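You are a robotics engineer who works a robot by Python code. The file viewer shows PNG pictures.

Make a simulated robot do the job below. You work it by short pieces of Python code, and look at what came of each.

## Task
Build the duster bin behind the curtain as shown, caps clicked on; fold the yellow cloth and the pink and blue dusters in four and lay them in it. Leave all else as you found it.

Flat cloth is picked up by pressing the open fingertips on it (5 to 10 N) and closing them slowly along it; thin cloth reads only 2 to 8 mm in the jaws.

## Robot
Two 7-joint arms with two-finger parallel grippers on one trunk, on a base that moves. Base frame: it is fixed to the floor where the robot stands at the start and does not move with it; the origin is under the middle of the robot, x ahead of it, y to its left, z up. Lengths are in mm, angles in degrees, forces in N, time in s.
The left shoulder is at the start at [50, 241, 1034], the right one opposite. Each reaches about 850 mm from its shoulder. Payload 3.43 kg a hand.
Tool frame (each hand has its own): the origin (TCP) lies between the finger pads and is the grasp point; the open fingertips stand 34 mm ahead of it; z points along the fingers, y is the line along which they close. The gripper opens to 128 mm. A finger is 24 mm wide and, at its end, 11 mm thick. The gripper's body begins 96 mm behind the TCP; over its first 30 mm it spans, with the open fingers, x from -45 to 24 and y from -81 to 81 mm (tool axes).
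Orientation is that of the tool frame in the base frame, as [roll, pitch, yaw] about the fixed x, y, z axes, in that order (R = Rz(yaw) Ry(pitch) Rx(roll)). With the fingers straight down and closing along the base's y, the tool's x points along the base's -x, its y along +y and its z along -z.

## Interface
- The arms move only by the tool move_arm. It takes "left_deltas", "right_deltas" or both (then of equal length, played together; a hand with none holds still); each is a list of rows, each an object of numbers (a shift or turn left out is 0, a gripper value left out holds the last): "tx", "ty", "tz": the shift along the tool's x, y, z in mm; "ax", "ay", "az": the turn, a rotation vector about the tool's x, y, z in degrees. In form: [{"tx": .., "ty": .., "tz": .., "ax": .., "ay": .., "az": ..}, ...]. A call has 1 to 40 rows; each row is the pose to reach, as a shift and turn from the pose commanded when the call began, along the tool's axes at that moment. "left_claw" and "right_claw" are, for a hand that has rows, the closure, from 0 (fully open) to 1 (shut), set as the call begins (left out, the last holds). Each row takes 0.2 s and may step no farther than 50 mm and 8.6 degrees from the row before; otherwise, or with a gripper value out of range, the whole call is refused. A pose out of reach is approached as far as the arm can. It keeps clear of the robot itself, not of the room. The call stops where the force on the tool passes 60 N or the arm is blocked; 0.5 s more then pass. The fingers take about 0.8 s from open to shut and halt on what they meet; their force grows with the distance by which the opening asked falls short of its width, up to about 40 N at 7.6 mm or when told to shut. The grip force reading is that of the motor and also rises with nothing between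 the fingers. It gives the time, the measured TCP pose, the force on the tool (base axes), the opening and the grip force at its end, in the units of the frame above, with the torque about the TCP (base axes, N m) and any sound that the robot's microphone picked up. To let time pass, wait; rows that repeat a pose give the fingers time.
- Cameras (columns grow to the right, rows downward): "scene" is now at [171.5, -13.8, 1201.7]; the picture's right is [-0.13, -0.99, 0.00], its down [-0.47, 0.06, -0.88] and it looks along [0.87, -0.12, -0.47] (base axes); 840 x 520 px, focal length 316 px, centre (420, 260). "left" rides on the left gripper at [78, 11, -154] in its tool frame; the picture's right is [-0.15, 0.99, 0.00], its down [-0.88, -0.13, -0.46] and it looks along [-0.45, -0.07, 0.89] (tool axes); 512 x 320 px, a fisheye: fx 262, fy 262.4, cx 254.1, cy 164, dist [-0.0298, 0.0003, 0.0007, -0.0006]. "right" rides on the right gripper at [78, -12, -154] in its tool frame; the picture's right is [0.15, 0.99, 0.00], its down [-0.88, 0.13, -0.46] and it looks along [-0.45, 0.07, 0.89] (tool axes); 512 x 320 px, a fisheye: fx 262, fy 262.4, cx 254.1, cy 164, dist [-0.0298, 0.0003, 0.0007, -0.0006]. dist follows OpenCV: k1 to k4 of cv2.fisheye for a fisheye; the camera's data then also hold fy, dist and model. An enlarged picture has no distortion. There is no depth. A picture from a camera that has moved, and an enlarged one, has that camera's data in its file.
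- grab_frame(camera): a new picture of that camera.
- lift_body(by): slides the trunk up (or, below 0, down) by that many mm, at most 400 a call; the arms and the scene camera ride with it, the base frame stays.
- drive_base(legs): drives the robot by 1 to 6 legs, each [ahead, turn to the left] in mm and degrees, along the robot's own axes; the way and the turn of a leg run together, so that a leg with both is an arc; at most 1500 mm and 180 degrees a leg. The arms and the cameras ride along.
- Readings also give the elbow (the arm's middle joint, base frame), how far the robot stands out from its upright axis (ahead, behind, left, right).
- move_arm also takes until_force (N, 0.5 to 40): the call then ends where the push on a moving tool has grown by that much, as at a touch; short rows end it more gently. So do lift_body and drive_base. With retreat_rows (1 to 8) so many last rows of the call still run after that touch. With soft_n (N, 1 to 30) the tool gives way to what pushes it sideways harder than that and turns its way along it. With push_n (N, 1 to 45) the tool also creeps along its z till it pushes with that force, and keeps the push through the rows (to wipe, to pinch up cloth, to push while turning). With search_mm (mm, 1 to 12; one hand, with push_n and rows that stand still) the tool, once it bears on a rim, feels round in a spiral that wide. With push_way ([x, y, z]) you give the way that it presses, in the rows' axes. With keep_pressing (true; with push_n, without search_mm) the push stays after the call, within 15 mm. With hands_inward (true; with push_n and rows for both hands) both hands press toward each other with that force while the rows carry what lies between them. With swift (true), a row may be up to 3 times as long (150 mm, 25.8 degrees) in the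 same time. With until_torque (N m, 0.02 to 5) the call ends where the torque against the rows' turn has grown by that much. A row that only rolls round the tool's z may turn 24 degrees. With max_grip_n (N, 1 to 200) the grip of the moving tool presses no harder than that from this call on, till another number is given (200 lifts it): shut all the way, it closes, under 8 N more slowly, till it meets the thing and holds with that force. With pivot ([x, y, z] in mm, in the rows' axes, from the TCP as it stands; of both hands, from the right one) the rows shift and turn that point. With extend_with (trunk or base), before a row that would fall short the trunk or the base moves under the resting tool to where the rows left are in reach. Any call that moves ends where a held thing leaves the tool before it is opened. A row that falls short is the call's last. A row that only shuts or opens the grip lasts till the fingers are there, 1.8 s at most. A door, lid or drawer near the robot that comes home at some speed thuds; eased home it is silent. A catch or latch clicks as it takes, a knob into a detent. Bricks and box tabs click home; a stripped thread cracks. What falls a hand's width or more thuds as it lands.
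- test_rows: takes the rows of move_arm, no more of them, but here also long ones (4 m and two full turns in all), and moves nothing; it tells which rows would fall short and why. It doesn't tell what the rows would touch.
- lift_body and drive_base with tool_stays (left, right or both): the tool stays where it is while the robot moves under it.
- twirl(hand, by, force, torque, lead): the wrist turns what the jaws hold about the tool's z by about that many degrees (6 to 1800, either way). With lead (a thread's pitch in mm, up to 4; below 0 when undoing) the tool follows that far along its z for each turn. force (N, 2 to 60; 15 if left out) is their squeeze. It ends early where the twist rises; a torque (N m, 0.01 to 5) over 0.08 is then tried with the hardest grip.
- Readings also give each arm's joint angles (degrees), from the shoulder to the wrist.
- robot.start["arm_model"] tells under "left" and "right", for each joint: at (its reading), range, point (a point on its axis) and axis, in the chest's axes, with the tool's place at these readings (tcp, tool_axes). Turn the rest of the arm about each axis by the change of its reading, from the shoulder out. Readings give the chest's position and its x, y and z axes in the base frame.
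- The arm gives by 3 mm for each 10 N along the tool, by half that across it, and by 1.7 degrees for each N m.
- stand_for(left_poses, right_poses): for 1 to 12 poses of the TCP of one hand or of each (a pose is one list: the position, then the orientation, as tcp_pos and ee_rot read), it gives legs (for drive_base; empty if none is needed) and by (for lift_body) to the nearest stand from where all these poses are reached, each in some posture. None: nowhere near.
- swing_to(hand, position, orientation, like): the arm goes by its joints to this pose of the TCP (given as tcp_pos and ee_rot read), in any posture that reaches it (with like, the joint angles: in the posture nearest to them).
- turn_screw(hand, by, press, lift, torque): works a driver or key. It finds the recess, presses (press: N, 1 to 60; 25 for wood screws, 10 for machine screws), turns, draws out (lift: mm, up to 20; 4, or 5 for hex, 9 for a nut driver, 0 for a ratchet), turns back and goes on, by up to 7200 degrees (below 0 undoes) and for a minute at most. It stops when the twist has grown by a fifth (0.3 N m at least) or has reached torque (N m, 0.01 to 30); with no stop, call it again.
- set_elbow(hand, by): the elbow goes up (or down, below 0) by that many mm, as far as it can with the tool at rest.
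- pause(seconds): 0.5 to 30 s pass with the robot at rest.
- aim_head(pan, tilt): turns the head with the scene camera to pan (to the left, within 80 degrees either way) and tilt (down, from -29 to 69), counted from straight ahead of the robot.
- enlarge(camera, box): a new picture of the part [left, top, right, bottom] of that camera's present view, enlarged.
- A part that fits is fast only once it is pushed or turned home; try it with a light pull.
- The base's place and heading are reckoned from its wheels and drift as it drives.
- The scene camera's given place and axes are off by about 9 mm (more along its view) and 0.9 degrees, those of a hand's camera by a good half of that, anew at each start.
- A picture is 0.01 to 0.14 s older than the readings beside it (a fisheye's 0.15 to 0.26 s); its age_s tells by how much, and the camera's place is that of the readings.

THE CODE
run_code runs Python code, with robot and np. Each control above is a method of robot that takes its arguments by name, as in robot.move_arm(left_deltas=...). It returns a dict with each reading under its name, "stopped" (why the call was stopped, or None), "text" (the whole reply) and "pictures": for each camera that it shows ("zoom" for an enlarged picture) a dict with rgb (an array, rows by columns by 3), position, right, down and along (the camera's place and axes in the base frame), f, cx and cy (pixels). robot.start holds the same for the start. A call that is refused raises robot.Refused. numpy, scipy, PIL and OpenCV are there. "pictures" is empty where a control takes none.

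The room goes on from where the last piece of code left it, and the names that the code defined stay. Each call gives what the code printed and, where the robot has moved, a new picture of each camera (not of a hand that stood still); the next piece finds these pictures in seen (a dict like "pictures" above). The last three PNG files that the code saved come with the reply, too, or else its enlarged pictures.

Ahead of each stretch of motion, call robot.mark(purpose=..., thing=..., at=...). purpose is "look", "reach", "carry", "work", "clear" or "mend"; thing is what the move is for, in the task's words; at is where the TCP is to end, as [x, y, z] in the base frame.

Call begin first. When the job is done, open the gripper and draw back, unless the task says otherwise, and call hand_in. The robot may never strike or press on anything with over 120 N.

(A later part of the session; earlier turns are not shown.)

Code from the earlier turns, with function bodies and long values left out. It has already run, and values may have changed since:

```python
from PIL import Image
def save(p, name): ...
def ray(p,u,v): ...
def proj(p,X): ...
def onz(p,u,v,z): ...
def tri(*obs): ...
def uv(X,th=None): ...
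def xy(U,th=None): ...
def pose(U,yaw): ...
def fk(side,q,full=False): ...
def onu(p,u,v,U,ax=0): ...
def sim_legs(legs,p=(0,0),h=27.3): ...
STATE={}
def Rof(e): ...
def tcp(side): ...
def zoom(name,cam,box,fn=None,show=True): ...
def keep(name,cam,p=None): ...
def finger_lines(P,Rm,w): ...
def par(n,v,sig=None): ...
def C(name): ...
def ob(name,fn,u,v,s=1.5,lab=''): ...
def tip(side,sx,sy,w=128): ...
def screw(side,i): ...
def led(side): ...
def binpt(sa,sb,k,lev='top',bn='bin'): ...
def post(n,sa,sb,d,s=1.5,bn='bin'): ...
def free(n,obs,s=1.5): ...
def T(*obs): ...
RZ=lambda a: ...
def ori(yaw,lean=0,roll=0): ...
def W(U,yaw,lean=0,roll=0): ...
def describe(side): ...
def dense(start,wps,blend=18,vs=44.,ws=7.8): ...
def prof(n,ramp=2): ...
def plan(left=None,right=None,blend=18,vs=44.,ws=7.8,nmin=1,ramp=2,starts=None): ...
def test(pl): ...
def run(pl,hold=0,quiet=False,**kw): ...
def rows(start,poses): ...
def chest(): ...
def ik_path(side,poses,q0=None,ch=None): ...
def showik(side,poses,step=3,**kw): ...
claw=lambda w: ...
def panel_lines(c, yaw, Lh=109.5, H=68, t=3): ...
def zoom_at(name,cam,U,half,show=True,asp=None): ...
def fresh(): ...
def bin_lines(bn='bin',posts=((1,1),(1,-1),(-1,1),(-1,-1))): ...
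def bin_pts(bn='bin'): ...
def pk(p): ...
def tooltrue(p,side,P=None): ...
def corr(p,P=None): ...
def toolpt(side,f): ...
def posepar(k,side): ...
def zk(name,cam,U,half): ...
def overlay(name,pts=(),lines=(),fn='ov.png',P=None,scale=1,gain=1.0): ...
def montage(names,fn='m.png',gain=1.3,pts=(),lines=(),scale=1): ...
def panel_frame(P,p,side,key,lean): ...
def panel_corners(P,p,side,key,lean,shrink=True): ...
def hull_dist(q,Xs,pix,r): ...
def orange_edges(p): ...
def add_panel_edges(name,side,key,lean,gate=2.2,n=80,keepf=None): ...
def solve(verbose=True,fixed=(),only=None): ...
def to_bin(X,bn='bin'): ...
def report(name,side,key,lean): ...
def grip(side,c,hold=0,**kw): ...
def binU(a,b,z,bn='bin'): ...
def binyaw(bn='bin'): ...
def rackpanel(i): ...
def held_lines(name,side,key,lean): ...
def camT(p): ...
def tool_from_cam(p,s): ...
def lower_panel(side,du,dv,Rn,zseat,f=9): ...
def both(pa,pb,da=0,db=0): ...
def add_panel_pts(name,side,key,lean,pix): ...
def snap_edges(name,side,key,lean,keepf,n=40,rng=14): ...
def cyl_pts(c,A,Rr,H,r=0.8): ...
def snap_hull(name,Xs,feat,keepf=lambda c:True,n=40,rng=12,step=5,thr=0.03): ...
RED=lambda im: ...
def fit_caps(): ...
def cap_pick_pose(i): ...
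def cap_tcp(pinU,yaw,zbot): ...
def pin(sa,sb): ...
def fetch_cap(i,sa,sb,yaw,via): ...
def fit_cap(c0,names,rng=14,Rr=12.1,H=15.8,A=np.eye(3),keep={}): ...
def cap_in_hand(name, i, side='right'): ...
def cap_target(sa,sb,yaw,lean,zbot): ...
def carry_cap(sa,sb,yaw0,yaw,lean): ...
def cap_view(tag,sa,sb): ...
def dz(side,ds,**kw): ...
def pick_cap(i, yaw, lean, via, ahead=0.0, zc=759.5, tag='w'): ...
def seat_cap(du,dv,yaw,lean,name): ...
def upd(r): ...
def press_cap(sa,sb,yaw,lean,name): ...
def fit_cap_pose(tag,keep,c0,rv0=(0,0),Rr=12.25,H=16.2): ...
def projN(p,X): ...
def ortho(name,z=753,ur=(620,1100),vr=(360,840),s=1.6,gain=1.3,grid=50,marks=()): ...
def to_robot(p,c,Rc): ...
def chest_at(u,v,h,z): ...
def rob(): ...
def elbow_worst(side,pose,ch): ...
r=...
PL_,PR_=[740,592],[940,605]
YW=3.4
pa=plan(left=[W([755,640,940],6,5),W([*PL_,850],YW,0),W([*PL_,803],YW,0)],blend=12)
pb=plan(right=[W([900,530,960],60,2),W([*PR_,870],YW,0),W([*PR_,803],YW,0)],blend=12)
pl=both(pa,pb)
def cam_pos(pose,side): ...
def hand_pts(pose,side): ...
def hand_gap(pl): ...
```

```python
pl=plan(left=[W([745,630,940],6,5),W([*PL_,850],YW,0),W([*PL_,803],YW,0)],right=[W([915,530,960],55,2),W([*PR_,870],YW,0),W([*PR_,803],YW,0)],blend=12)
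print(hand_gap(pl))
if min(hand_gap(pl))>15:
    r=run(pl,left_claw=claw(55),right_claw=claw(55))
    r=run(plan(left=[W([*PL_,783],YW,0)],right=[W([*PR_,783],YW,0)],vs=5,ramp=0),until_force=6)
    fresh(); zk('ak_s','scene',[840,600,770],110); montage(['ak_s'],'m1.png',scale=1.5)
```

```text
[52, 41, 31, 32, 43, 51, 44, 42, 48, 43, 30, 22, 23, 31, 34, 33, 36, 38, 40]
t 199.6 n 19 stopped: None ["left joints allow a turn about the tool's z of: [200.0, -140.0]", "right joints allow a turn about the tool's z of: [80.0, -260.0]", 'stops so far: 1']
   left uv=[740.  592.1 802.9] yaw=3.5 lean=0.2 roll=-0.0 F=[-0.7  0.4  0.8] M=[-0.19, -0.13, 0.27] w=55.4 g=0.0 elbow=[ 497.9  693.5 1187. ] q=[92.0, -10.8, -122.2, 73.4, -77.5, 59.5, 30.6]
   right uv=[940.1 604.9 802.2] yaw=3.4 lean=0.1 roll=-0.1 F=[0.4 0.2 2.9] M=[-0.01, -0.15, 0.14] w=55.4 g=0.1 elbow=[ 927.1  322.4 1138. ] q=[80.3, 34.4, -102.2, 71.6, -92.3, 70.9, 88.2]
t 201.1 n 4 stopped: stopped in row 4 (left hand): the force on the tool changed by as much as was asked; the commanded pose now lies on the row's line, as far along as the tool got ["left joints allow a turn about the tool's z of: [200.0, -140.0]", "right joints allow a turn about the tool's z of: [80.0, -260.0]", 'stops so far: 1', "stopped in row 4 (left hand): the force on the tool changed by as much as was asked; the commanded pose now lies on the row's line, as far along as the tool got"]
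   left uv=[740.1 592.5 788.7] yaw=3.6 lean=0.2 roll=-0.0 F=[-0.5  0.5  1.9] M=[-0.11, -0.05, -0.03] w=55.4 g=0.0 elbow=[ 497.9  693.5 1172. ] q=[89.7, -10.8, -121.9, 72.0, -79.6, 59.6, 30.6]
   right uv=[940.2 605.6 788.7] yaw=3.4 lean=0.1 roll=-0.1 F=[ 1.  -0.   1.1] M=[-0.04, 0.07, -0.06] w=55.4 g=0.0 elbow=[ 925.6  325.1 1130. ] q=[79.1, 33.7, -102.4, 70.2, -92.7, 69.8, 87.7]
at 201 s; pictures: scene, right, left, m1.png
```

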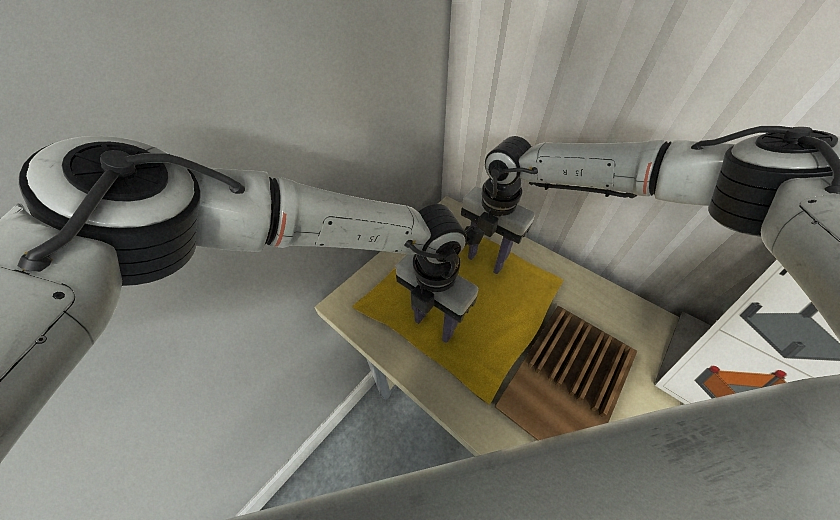

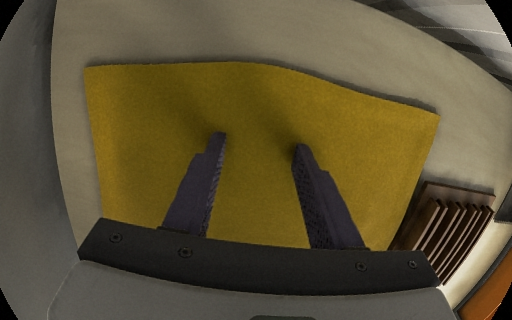

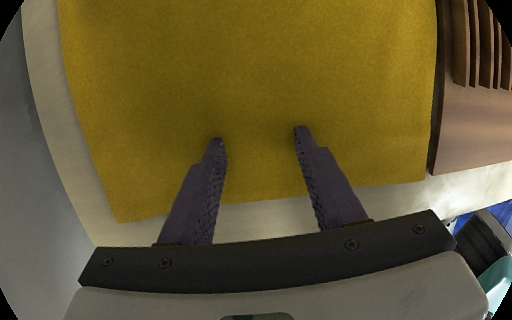

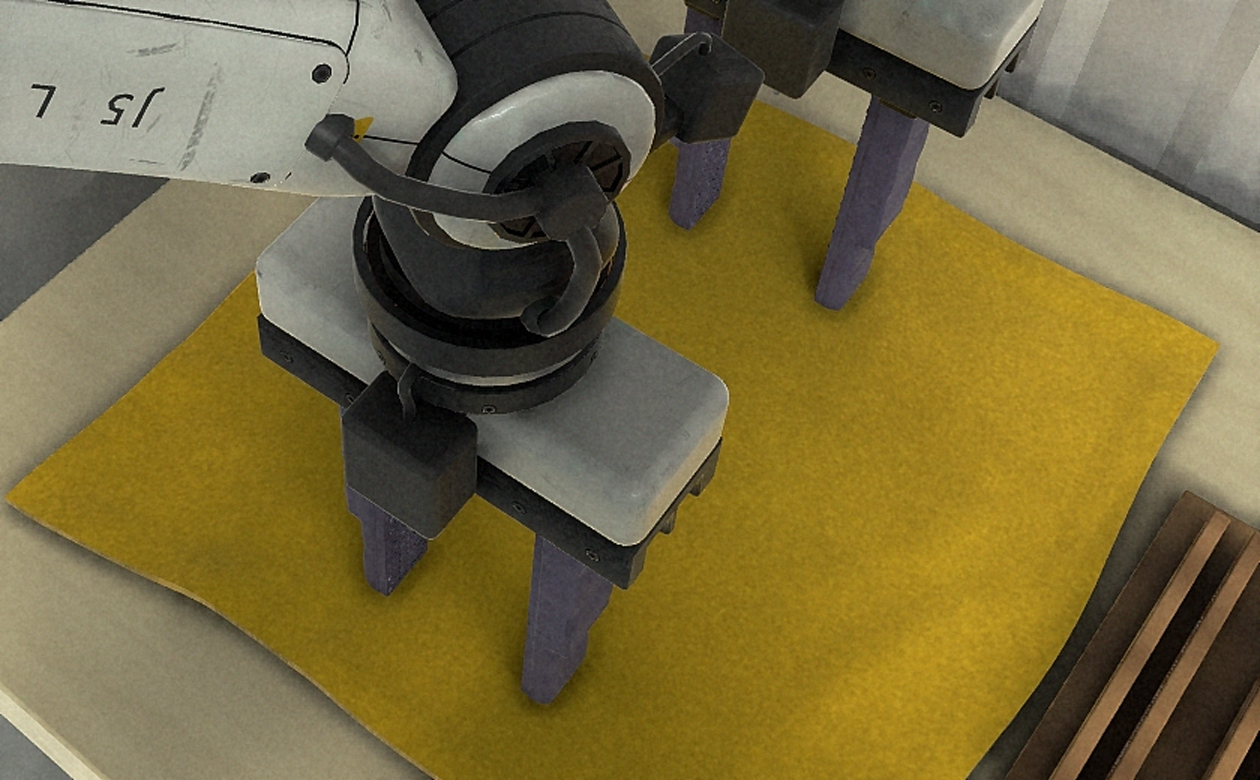

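```python
def still(sides,n): return {s:[tcp(s)]*n for s in sides}
robot.mark(purpose='work', thing='pinch up the yellow cloth along its midline', at=list(xy([*PL_,787])))
r=run(still(['left','right'],3),push_n=7)
r=run(still(['left','right'],10),push_n=7,left_claw=1.0,right_claw=1.0,max_grip_n=7.5)
fresh(); zk('al_s','scene',[840,600,770],110); montage(['al_s'],'m1.png',scale=1.5)
```

```text
t 201.8 n 3 stopped: None ['left_mean force: [-0.46, 1.28, 3.97]', 'right_mean force: [0.32, -0.61, 4.0]', "left joints allow a turn about the tool's z of: [200.0, -140.0]", "right joints allow a turn about the tool's z of: [80.0, -260.0]", 'stops so far: 1']
   left uv=[740.  592.5 788. ] yaw=3.6 lean=0.2 roll=0.1 F=[-1.5  0.9  5.7] M=[-0.17, -0.18, 0.02] w=55.4 g=0.0 elbow=[ 498.4  692.6 1172. ] q=[89.5, -10.9, -122.0, 71.9, -79.7, 59.5, 30.5]
   right uv=[940.2 605.5 787.5] yaw=3.4 lean=0.2 roll=0.0 F=[ 1.1 -0.9  5.7] M=[0.06, 0.06, 0.14] w=55.4 g=0.0 elbow=[ 924.8  324.6 1129. ] q=[78.9, 33.6, -102.4, 70.0, -92.8, 69.5, 87.6]
t 207.8 n 10 stopped: None ['left_mean force: [0.58, 0.92, 6.88]', 'right_mean force: [0.0, -0.39, 6.74]', "left joints allow a turn about the tool's z of: [200.0, -140.0]", "right joints allow a turn about the tool's z of: [80.0, -260.0]", 'stops so far: 1']
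   left uv=[740.6 591.7 787.7] yaw=3.2 lean=-0.0 roll=-0.2 F=[0.1 1.4 8. ] M=[-0.29, 0.19, 0.16] w=5.6 g=7.7 elbow=[ 498.4  692.6 1170. ] q=[89.2, -11.0, -121.7, 71.2, -79.4, 59.9, 29.6]
   right uv=[940.1 605.5 787.2] yaw=3.3 lean=-0.0 roll=0.5 F=[-0.1 -0.3  6.3] M=[-0.01, 0.13, 0.15] w=9.2 g=10.2 elbow=[ 925.7  322.9 1128. ] q=[78.7, 34.0, -102.1, 70.3, -92.9, 69.1, 87.6]
at 208 s; pictures: scene, right, left, m1.png
```

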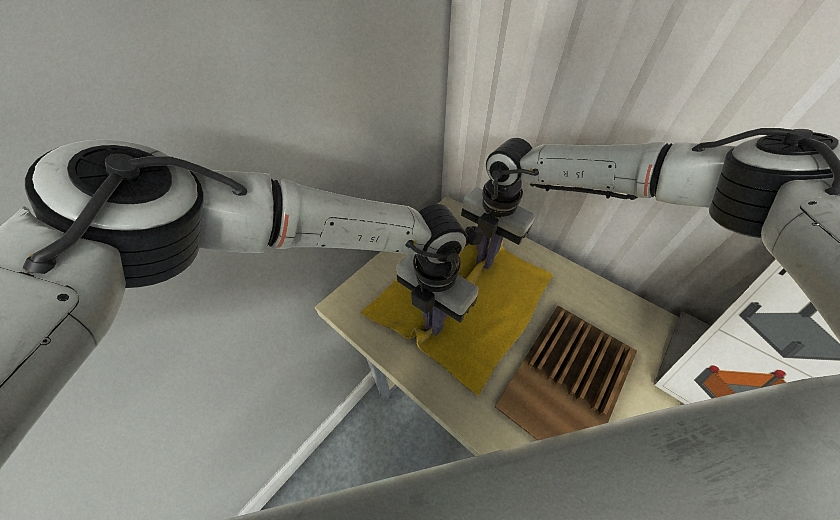

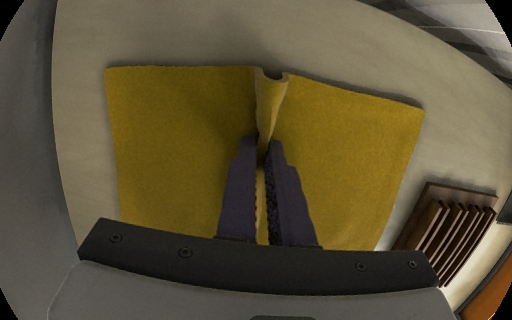

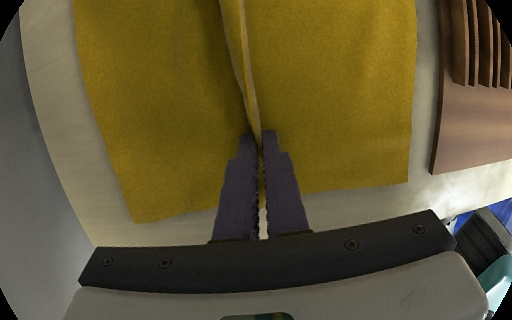

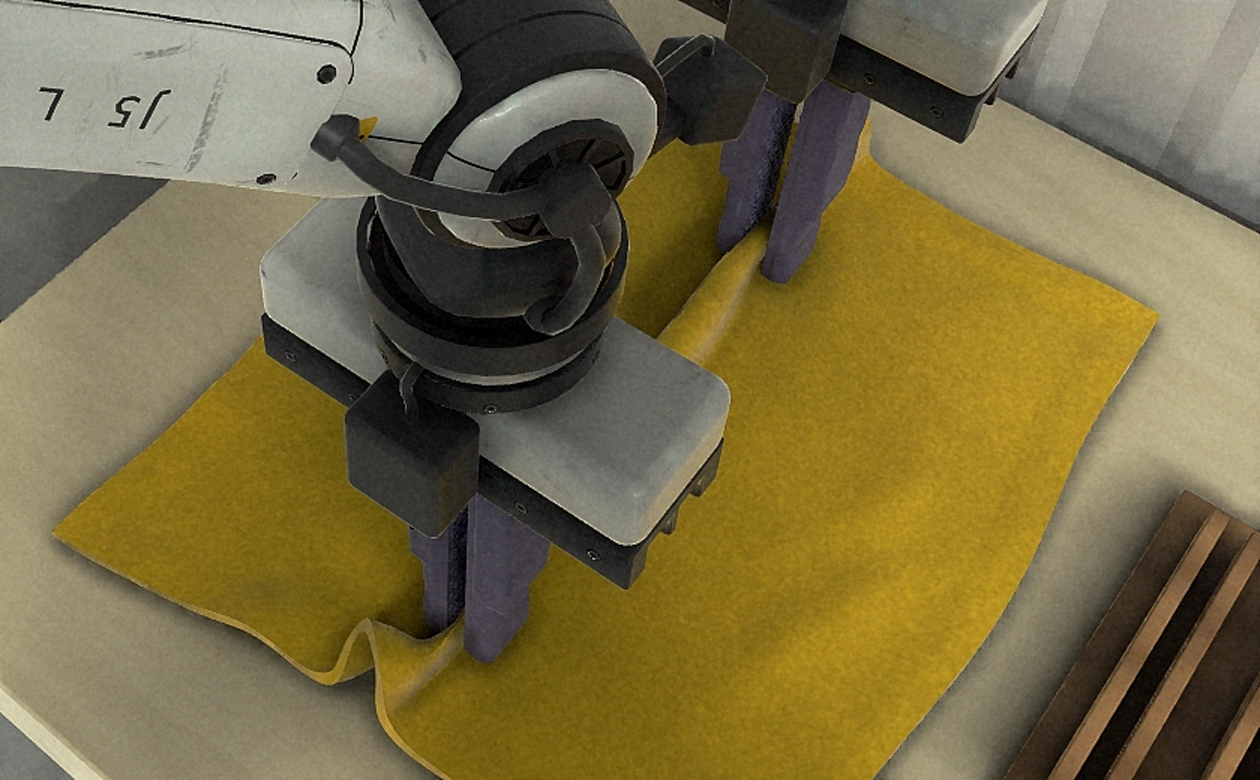

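```python
r=run(still(['left','right'],2),left_claw=1.0,right_claw=1.0,max_grip_n=22)
robot.mark(purpose='work', thing='fold the yellow cloth in half', at=list(xy([735,690,950])))
def pair(c,z,roll=0,yaw=None,half=None):
    yaw=YW if yaw is None else yaw; half=HALF if half is None else half
    a=np.array([np.cos(np.radians(yaw)),np.sin(np.radians(yaw)),0])*half; c=np.array([c[0],c[1],z])
    Rn=ori(yaw,0,roll); back=-Rn[:,2]*34   # c,z is the fingertips' place
    return (xy(c-a)+back,Rn),(xy(c+a)+back,Rn)
HALF=100.2
def pplan(seq,**kw):
    return plan(left=[p[0] for p in seq],right=[p[1] for p in seq],**kw)
pl=pplan([pair([840,599],850,0),pair([838,640],905,8),pair([834,705],918,16)],vs=30,blend=15); test(pl)
r=run(pl)
fresh(); zk('am_s','scene',[834,705,840],110); montage(['am_s'],'m1.png',scale=1.5)
```

```text
t 208.6 n 2 stopped: None ['left_mean force: [0.09, 1.01, 7.09]', 'right_mean force: [-0.97, -1.15, 7.0]', "left joints allow a turn about the tool's z of: [200.0, -140.0]", "right joints allow a turn about the tool's z of: [80.0, -260.0]", 'stops so far: 1']
   left uv=[740.6 591.4 787.7] yaw=3.1 lean=-0.0 roll=0.3 F=[-2.   0.8  8.4] M=[-0.07, -0.24, 0.12] w=5.0 g=19.4 elbow=[ 499.3  690.9 1171. ] q=[89.4, -11.3, -122.0, 71.3, -79.7, 60.0, 30.1]
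   right uv=[940.  606.  787.2] yaw=3.3 lean=0.1 roll=0.3 F=[-0.6 -2.3  7.5] M=[0.15, -0.3, 0.15] w=7.6 g=21.1 elbow=[ 925.3  323.7 1128. ] q=[78.7, 33.7, -102.1, 70.0, -92.8, 69.3, 87.6]
10 rows: every row is in reach
t 211.1 n 10 stopped: None ["left joints allow a turn about the tool's z of: [200.0, -150.0]", "right joints allow a turn about the tool's z of: [80.0, -260.0]", 'stops so far: 1']
   left uv=[734.5 691.4 946.7] yaw=3.6 lean=-0.3 roll=15.8 F=[ 0.7  0.5 -3.8] M=[0.13, 0.09, 0.18] w=4.6 g=19.2 elbow=[ 469.   705.3 1277. ] q=[109.3, -4.8, -116.9, 77.9, -78.2, 75.3, 28.1]
   right uv=[935.  701.3 946.7] yaw=3.3 lean=-0.2 roll=15.9 F=[0.2 1.  0.8] M=[-0.31, -0.13, 0.13] w=7.3 g=19.4 elbow=[ 925.4  336.3 1183. ] q=[89.8, 32.3, -91.8, 70.4, -88.7, 72.2, 87.7]
at 212 s; pictures: scene, right, left, m1.png
```

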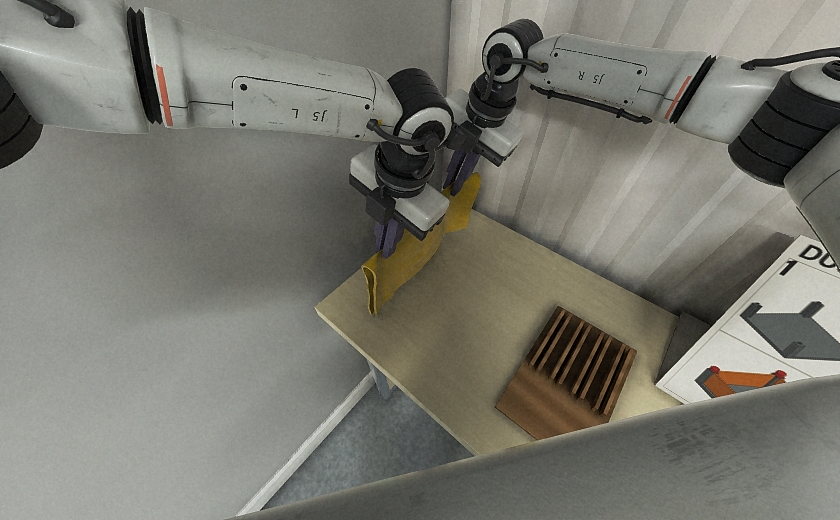

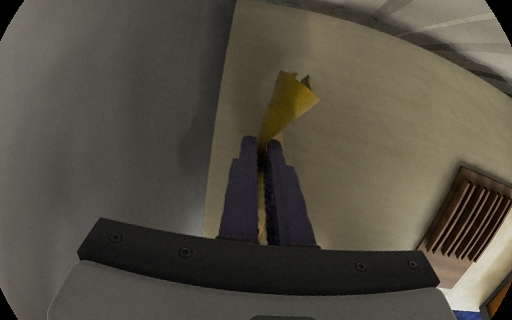

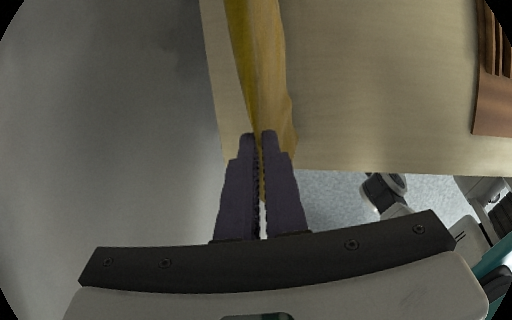

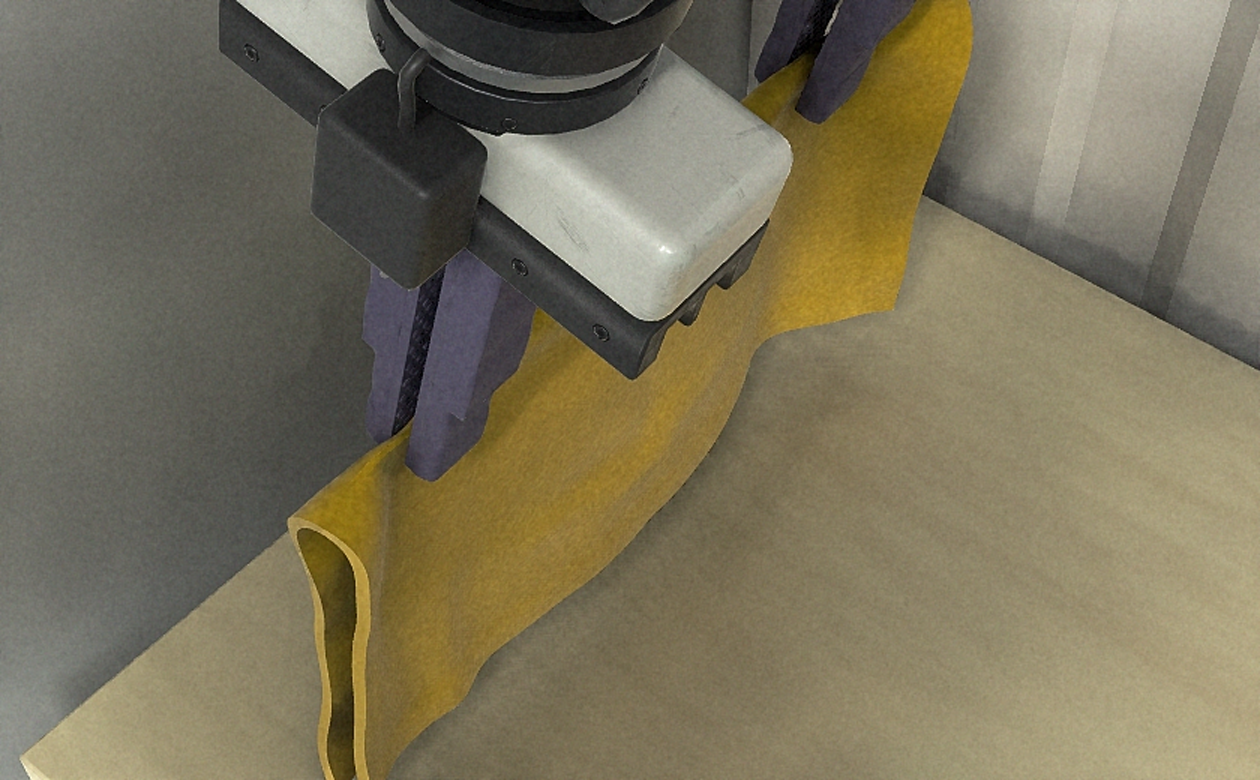

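```python
YW=1.0
pl=pplan([pair([836,684],884,16),pair([838,640],840,16),pair([840,590],795,16),pair([840,552],765,16)],vs=22,blend=12); test(pl)
o=ik_path('right',pl['right']); print(o[-1][1])
r=run(pl)
fresh(); zk('an_s','scene',[840,620,770],110); montage(['an_s'],'m1.png',scale=1.5)
```

```text
12 rows: every row is in reach
[ 949.4  199.9 1135.2]
t 216.5 n 12 stopped: None ["left joints allow a turn about the tool's z of: [60.0, -90.0]", "right joints allow a turn about the tool's z of: [80.0, -270.0]", 'stops so far: 1']
   left uv=[739.8 540.2 797.9] yaw=1.3 lean=0.4 roll=15.9 F=[-0.8  1.4 -1.3] M=[-0.13, -0.26, 0.14] w=4.6 g=18.6 elbow=[ 505.1  654.3 1083. ] q=[70.3, -15.9, -101.3, 74.8, -119.0, 90.4, 43.2]
   right uv=[941.1 544.  797.7] yaw=1.3 lean=-0.0 roll=16.0 F=[-1.3  1.9  1.9] M=[-0.44, -0.07, 0.04] w=7.3 g=19.6 elbow=[ 949.3  199.5 1136. ] q=[75.7, 57.1, -100.4, 96.7, -102.4, 52.9, 94.8]
at 216 s; pictures: scene, right, left, m1.png
```

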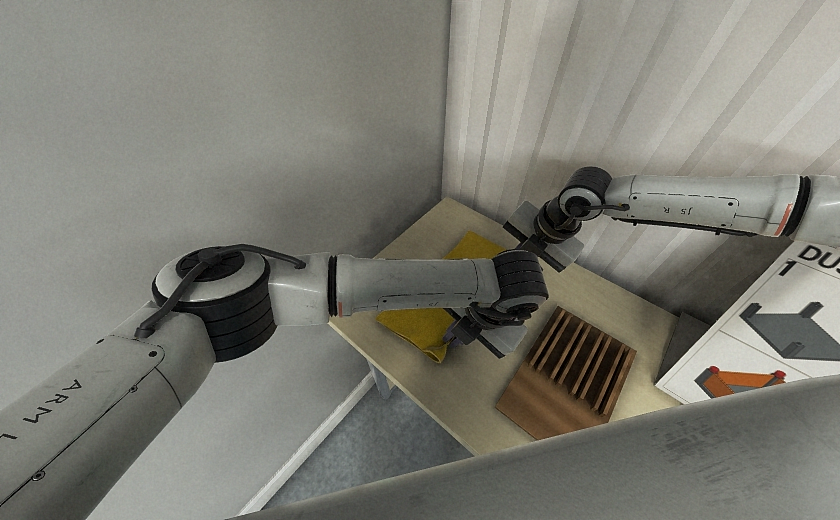

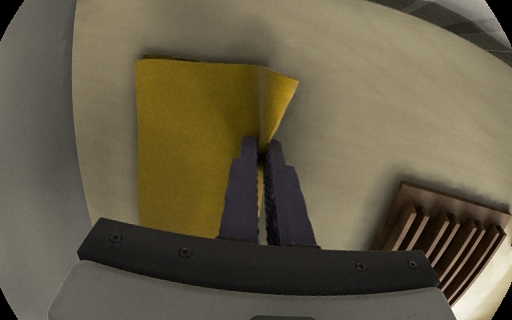

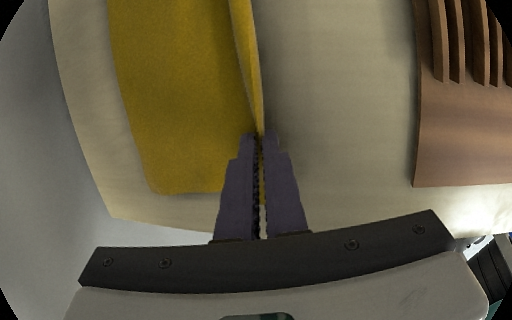

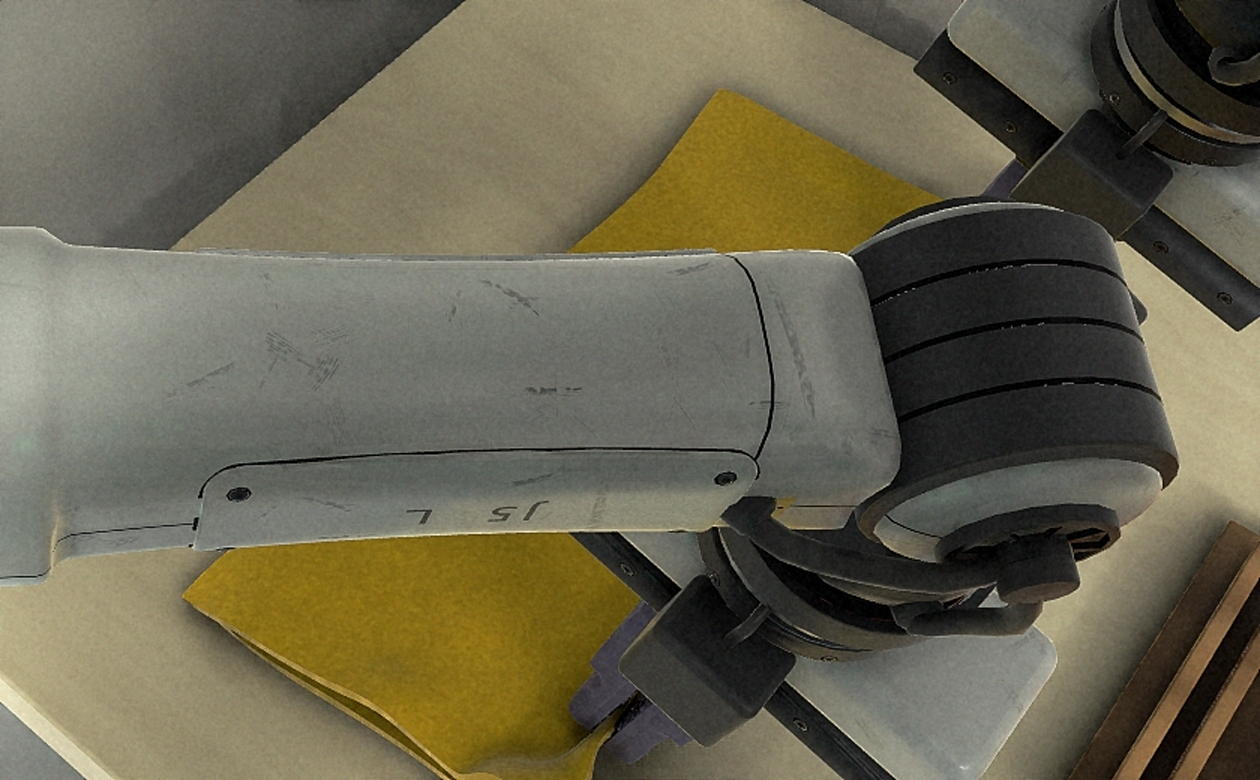

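```python
robot.mark(purpose='clear', thing='yellow cloth', at=list(xy([740,525,850])))
r=run(still(['left','right'],1),left_claw=claw(34),right_claw=claw(34),quiet=True)
pl=plan(left=[W([740,528,835],1,0,14),W([700,570,900],8,5,5),W([625,640,950],25,10)],right=[W([941,532,835],1,0,14),W([900,570,880],40,0,5),W([840,606,880],91,0)],blend=12)
print(hand_gap(pl),elbow_worst('left',pl['left'][-1],chest())); t=test(pl)
robot.mark(purpose='reach', thing='middle of the folded yellow cloth', at=list(xy([840,606,790])))
r=run(pl,right_claw=claw(64))
fresh(); zk('ao_s','scene',[840,620,770],130); montage(['ao_s'],'m1.png',scale=1.5)
Image.fromarray(np.hstack([ortho('ao_s',z=757,vr=(440,800),ur=(630,1060),s=1.6),ortho('cur_right',z=757,vr=(440,800),ur=(630,1060),s=1.6)])).save('m2.png')
```

```text
[40, 36, 34, 39, 46, 50, 54, 59, 61, 64, 68, 73, 78, 82, 84] (353, 796)
15 rows: every row is in reach
t 220.7 n 15 stopped: None ["left joints allow a turn about the tool's z of: [230.0, -110.0]", "right joints allow a turn about the tool's z of: [150.0, -190.0]", 'stops so far: 1']
   left uv=[625.8 640.9 951.2] yaw=25.1 lean=9.8 roll=-0.0 F=[-0.7  1.  -1.5] M=[-0.12, -0.24, -0.03] w=33.7 g=0.1 elbow=[ 344.8  790.  1129. ] q=[77.9, 23.4, -78.2, 116.4, -105.8, 96.6, 61.8]
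   right uv=[839.9 607.  879.9] yaw=91.1 lean=-0.3 roll=0.0 F=[ 2.4 -1.3  0.8] M=[0.35, 0.39, 0.07] w=64.4 g=0.0 elbow=[ 929.2  327.  1176. ] q=[88.5, 34.0, -100.6, 92.2, -91.6, 78.9, 20.5]
at 221 s; pictures: scene, right, left, m1.png, m2.png
```

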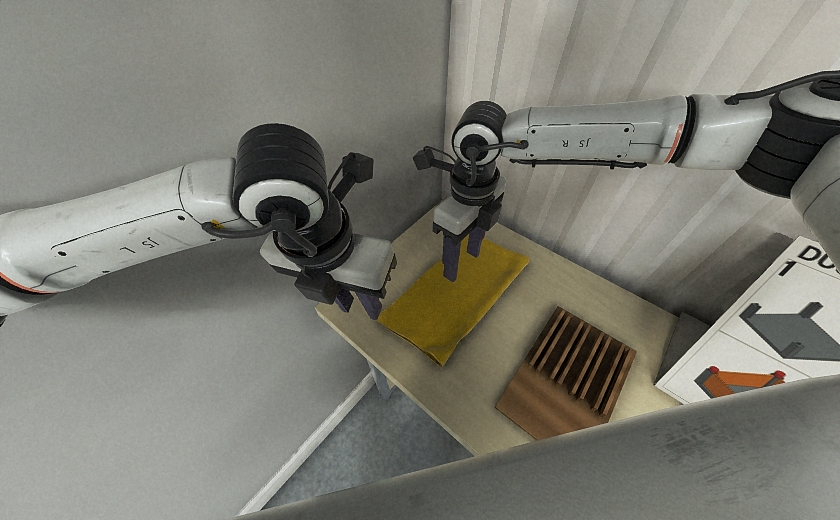

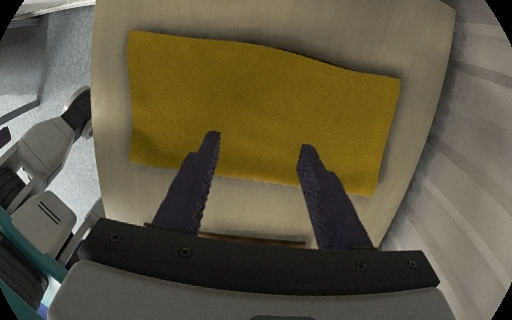

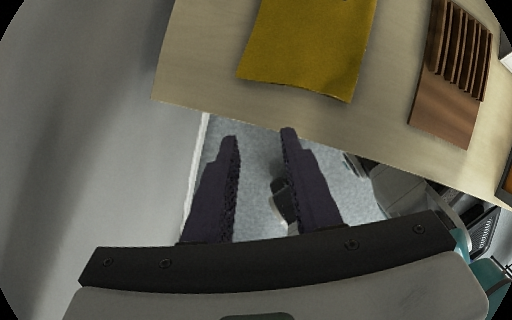

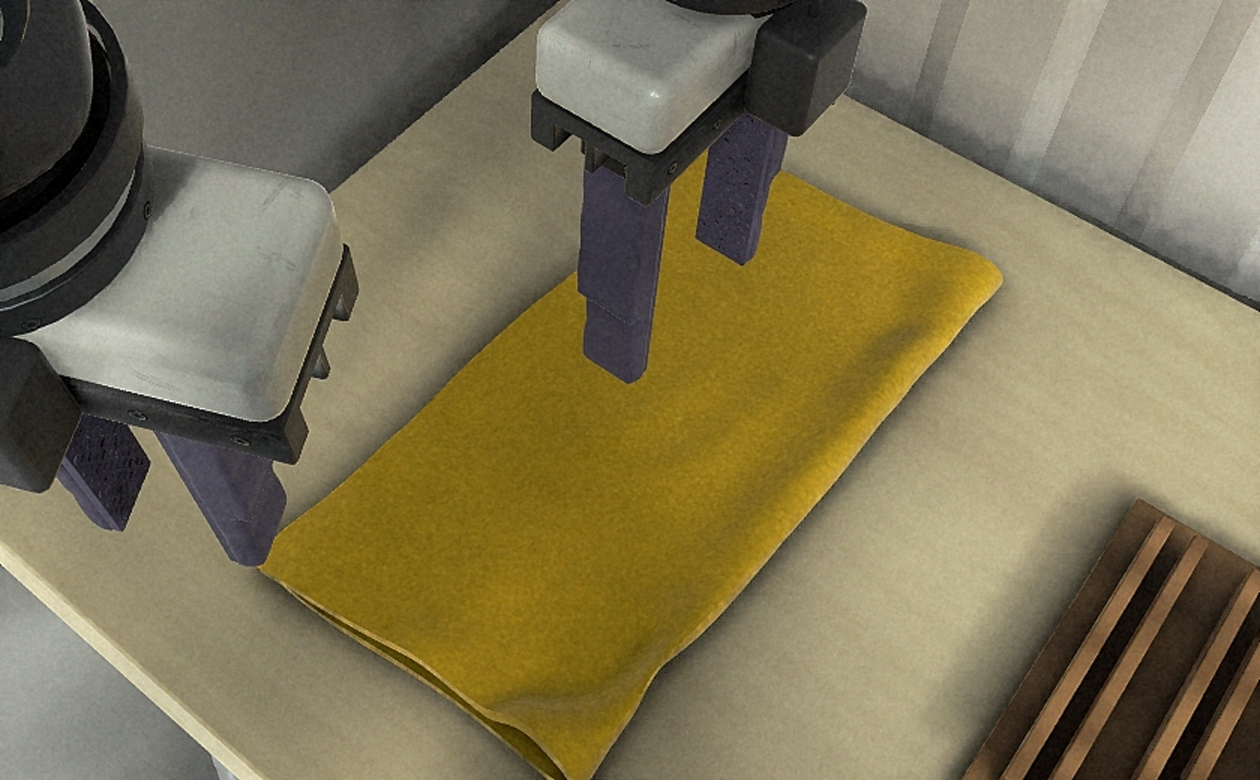

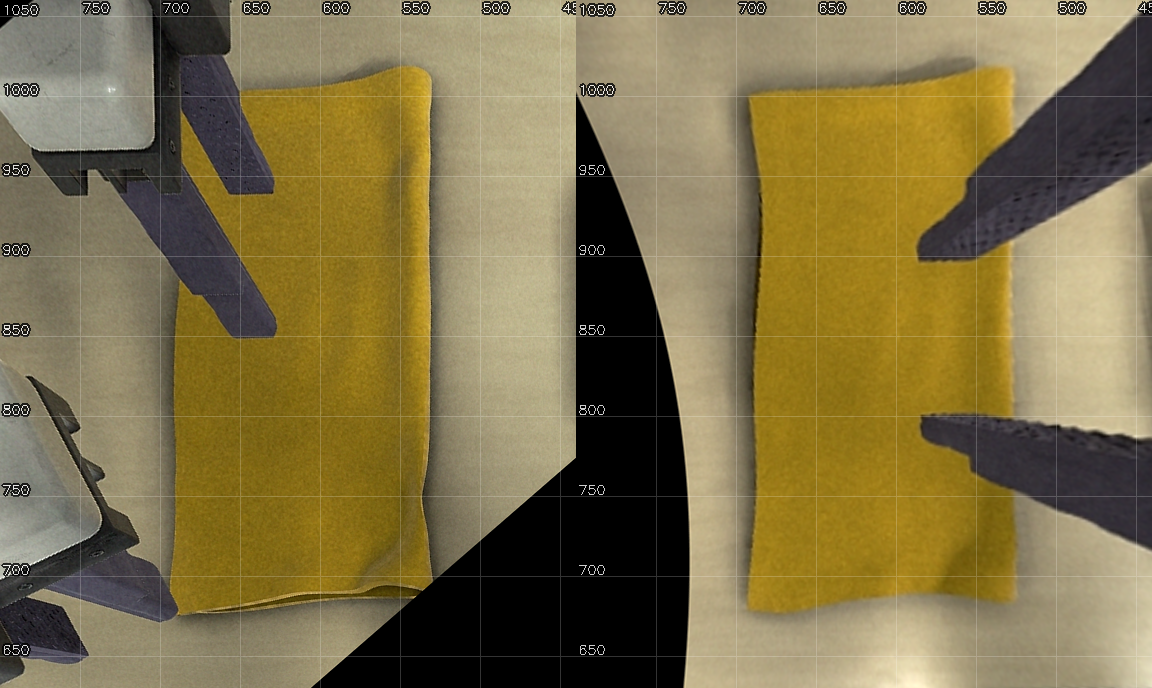

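```python
print(STATE['stands out'],'wall',onu(C('cur_scene'),443,195,1100), [uv(onz(C('cur_scene'),*p,0)) for p in [(375,392),(262,505)]])
tl=W([660,560,960],25,10); print(elbow_worst('left',tl,chest()))
pl=plan(left=[tl],right=[W([845,609,850],90,0),W([845,609,803],90,0)],blend=8); print(hand_gap(pl)); test(pl); showik('left',pl['left'],2)
```

```text
[560.0, 280.0, 410.0, 460.0] wall [1100.   854.   718.4] [array([665.5, 815.8,   0. ]), array([166.3, 838.3,   0. ])]
(368, 763)
[78, 72, 67, 70, 72]
5 rows: every row is in reach
0 tcp [630. 632. 952.] q [  78.   22.  -78.  116. -106.   97.   63.] elb [ 353.  787. 1129.] wr [ 593.  615. 1185.] err 0.0
2 tcp [649. 587. 957.] q [  79.   13.  -79.  115. -106.   99.   70.] elb [ 396.  770. 1130.] wr [ 612.  570. 1190.] err 0.0
4 tcp [660. 560. 960.] q [  79.    8.  -80.  113. -106.   99.   74.] elb [ 420.  756. 1131.] wr [ 623.  543. 1192.] err 0.0
at 221 s; pictures: scene
```

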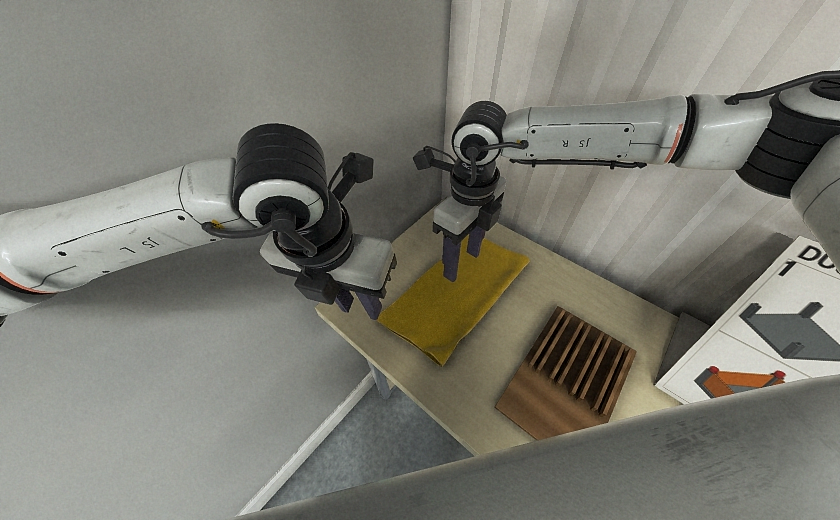

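```python
r=run(pl)
r=run(plan(right=[W([845,609,785],90,0)],vs=5,ramp=0),until_force=6)
robot.mark(purpose='work', thing='pinch both layers of the yellow cloth at the middle', at=list(xy([845,609,789])))
r=run(still(['right'],3),push_n=9,quiet=True)
r=run(still(['right'],6),push_n=9,right_claw=1.0,max_grip_n=7.9)
fresh(); zk('ap_r','right',[845,620,770],130); zk('ap_l','left',[800,609,770],110); montage(['ap_r','ap_l'],'m1.png',scale=1.5,gain=1.6)
```

```text
t 222.2 n 5 stopped: None ["left joints allow a turn about the tool's z of: [240.0, -100.0]", "right joints allow a turn about the tool's z of: [150.0, -190.0]", 'stops so far: 1']
   left uv=[660.2 558.7 959.4] yaw=24.9 lean=9.8 roll=0.2 F=[ 0.8  0.3 -1.1] M=[-0.1, 0.17, 0.15] w=33.7 g=0.1 elbow=[ 421.6  758.3 1145. ] q=[82.0, 8.3, -82.1, 113.1, -104.2, 96.9, 74.4]
   right uv=[844.6 609.4 802.4] yaw=89.9 lean=0.1 roll=-0.0 F=[-0.6 -0.1  1.5] M=[-0.11, -0.24, 0.17] w=64.4 g=0.0 elbow=[ 921.4  335.3 1136. ] q=[80.7, 31.7, -103.3, 86.2, -97.1, 71.4, 19.9]
t 223.7 n 4 stopped: stopped in row 4 (right hand): the force on the tool changed by as much as was asked; the commanded pose now lies on the row's line, as far along as the tool got ["right joints allow a turn about the tool's z of: [150.0, -190.0]", 'stops so far: 1', "stopped in row 4 (right hand): the force on the tool changed by as much as was asked; the commanded pose now lies on the row's line, as far along as the tool got"]
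   right uv=[844.9 609.3 791.5] yaw=89.8 lean=0.1 roll=0.0 F=[ 0.2 -1.5  4.7] M=[0.25, 0.06, 0.1] w=64.4 g=0.0 elbow=[ 920.4  337.1 1130. ] q=[79.5, 31.3, -103.6, 85.2, -97.8, 70.3, 19.6]
t 229.9 n 6 stopped: None ['left_mean force: [-0.21, -0.14, -1.7]', 'right_mean force: [-0.55, -0.71, 8.9]', "right joints allow a turn about the tool's z of: [150.0, -190.0]", 'stops so far: 1']
   right uv=[844.6 610.  790.2] yaw=89.8 lean=0.5 roll=-0.1 F=[-0.3 -0.6  8.2] M=[0.04, -0.16, 0.15] w=14.9 g=4.7 elbow=[ 920.   335.7 1129. ] q=[79.2, 31.3, -103.5, 85.3, -98.3, 69.9, 19.9]
at 230 s; pictures: scene, right, left, m1.png
```

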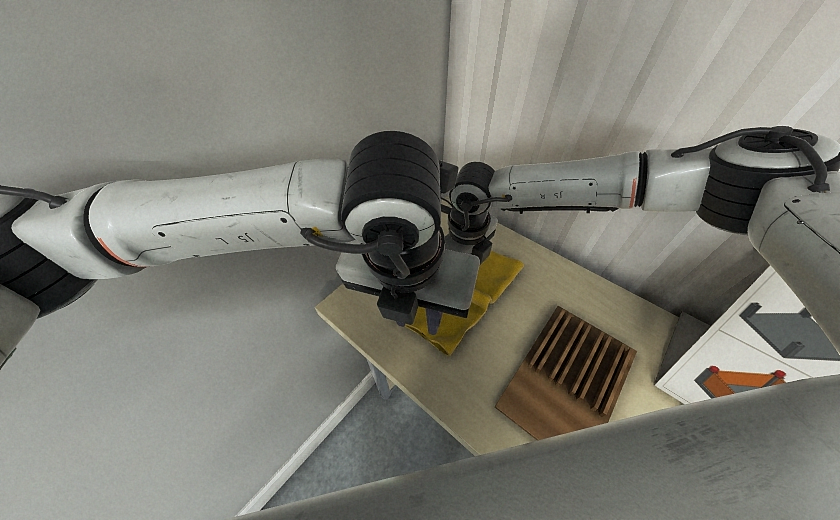

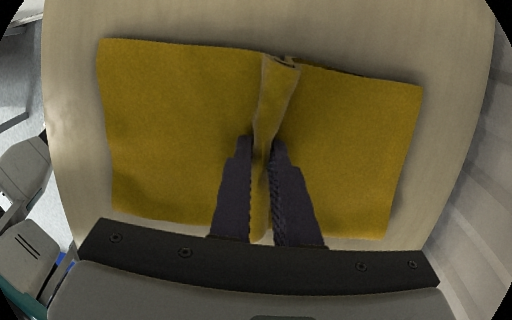

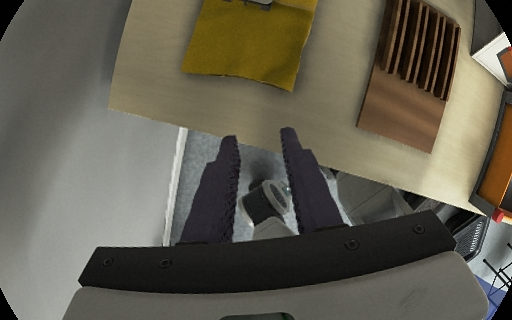

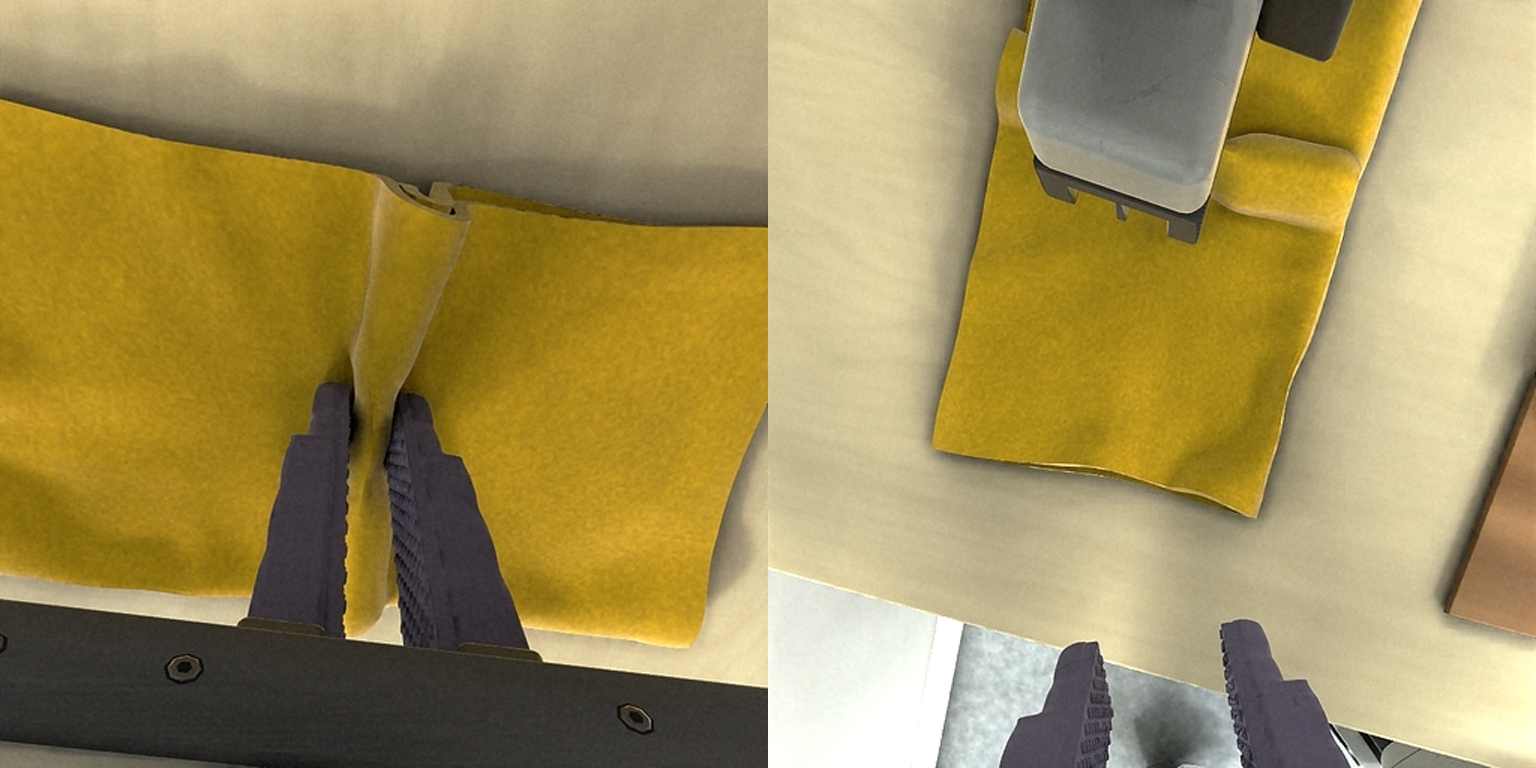

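```python
r=run(still(['right'],2),right_claw=1.0,max_grip_n=25)
robot.mark(purpose='carry', thing='yellow cloth, folded in four, to the bin', at=list(xy([772,-92,810])))
pl=plan(right=[W([845,608,960],90,0),W([850,560,1030],120,0),W([832,425,1045],200,0)],vs=36,blend=20); test(pl); o=showik('right',pl['right'],4)
print(hand_gap({'left':[tcp('left')]*len(pl['right']),'right':pl['right']}))
```

```text
t 230.7 n 2 stopped: None ['left_mean force: [-0.2, -0.14, -1.72]', 'right_mean force: [-0.54, -0.71, 9.27]', "right joints allow a turn about the tool's z of: [150.0, -190.0]", 'stops so far: 1']
   right uv=[844.5 610.1 790.4] yaw=89.7 lean=0.3 roll=-0.1 F=[ 0.5 -1.6 10.3] M=[0.22, -0.12, -0.07] w=10.6 g=17.9 elbow=[ 919.5  336.5 1129. ] q=[79.2, 31.2, -103.5, 85.1, -98.2, 70.1, 19.9]
21 rows: every row is in reach
0 tcp [845. 610. 802.] q [  80.   32. -103.   86.  -97.   71.   20.] elb [ 921.  335. 1136.] wr [ 844.  609. 1038.] err 0.0
4 tcp [845. 608. 931.] q [ 93.  35. -97.  93. -88.  84.  20.] elb [ 931.  321. 1196.] wr [ 845.  608. 1167.] err 0.0
8 tcp [ 849.  566. 1020.] q [101.  43. -92. 101. -81.  94.  -5.] elb [ 941.  280. 1231.] wr [ 849.  566. 1256.] err 0.0
12 tcp [ 844.  515. 1035.] q [102.  51. -89. 111. -79.  97. -32.] elb [ 948.  236. 1230.] wr [ 844.  515. 1271.] err 0.0
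16 tcp [ 837.  464. 1041.] q [102.  59. -86. 121. -77.  99. -61.] elb [ 950.  190. 1224.] wr [ 837.  464. 1277.] err 0.0
20 tcp [ 832.  425. 1045.] q [102.  66. -83. 128. -75. 101. -83.] elb [ 946.  154. 1219.] wr [ 832.  425. 1281.] err 0.0
[72, 61, 50, 48, 54, 36, 28, 29, 38, 50, 46, 38, 36, 39, 48, 54, 61, 72, 85, 87, 88]
at 231 s; pictures: scene, right
```

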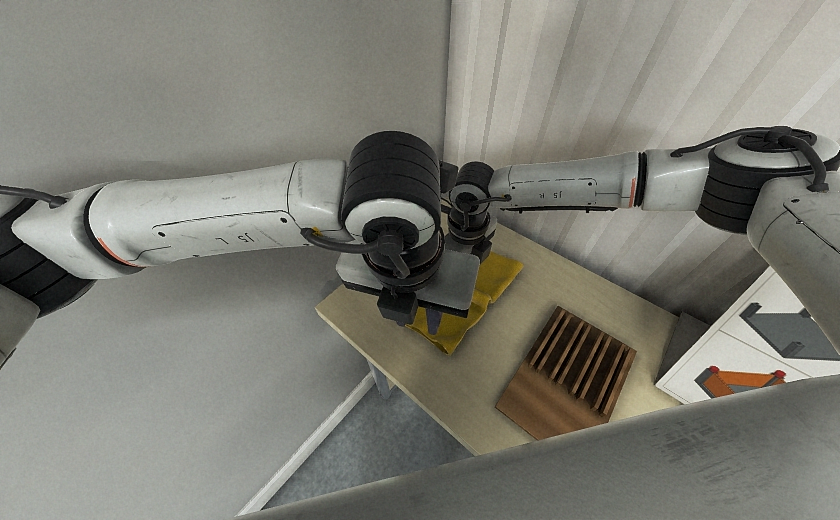

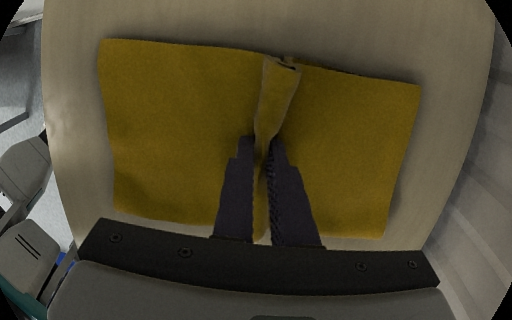

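```python
print(describe('right')); print(describe('left'))
robot.mark(purpose='carry', thing='yellow cloth, folded in four, to the bin', at=list(xy([772,-92,810])))
pl=plan(right=[W([845,608,960],90,0),W([850,570,1030],130,0),W([836,450,1048],215,0)],vs=36,blend=20); test(pl)
o=ik_path('right',pl['right']); print(o[-1][0].round(),o[-1][1].round(),min(hand_gap({'left':[tcp('left')]*len(pl['right']),'right':pl['right']})))
r=run(pl)
fresh(); zk('aq_s','scene',[836,450,950],140); montage(['aq_s'],'m1.png',scale=1.5)
```

```text
right uv=[844.5 610.1 790.4] yaw=89.7 lean=0.3 roll=-0.1 F=[ 0.5 -1.6 10.3] M=[0.22, -0.12, -0.07] w=10.6 g=17.9 elbow=[ 919.5  336.5 1129. ] q=[79.2, 31.2, -103.5, 85.1, -98.2, 70.1, 19.9]
left uv=[659.7 559.  959.8] yaw=24.9 lean=9.8 roll=0.1 F=[-0.1 -0.2 -1.6] M=[-0.03, 0.01, 0.15] w=33.7 g=0.0 elbow=[ 420.2  758.7 1145. ] q=[82.0, 8.5, -82.0, 113.2, -104.2, 96.9, 74.2]
23 rows: every row is in reach
[102.  61. -83. 123. -76. 101. -99.] [ 949.  179. 1221.] 29
t 235.6 n 23 stopped: None ["right joints allow a turn about the tool's z of: [270.0, -70.0]", 'stops so far: 1']
   right uv=[ 837.6  449.1 1043.8] yaw=-144.8 lean=0.0 roll=0.1 F=[-0.4 -0.1  0.3] M=[-0.09, -0.26, 0.01] w=9.2 g=24.0 elbow=[ 950.3  178.5 1217. ] q=[100.2, 61.7, -82.2, 123.4, -76.6, 101.3, -98.7]
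at 236 s; pictures: scene, right, m1.png
```

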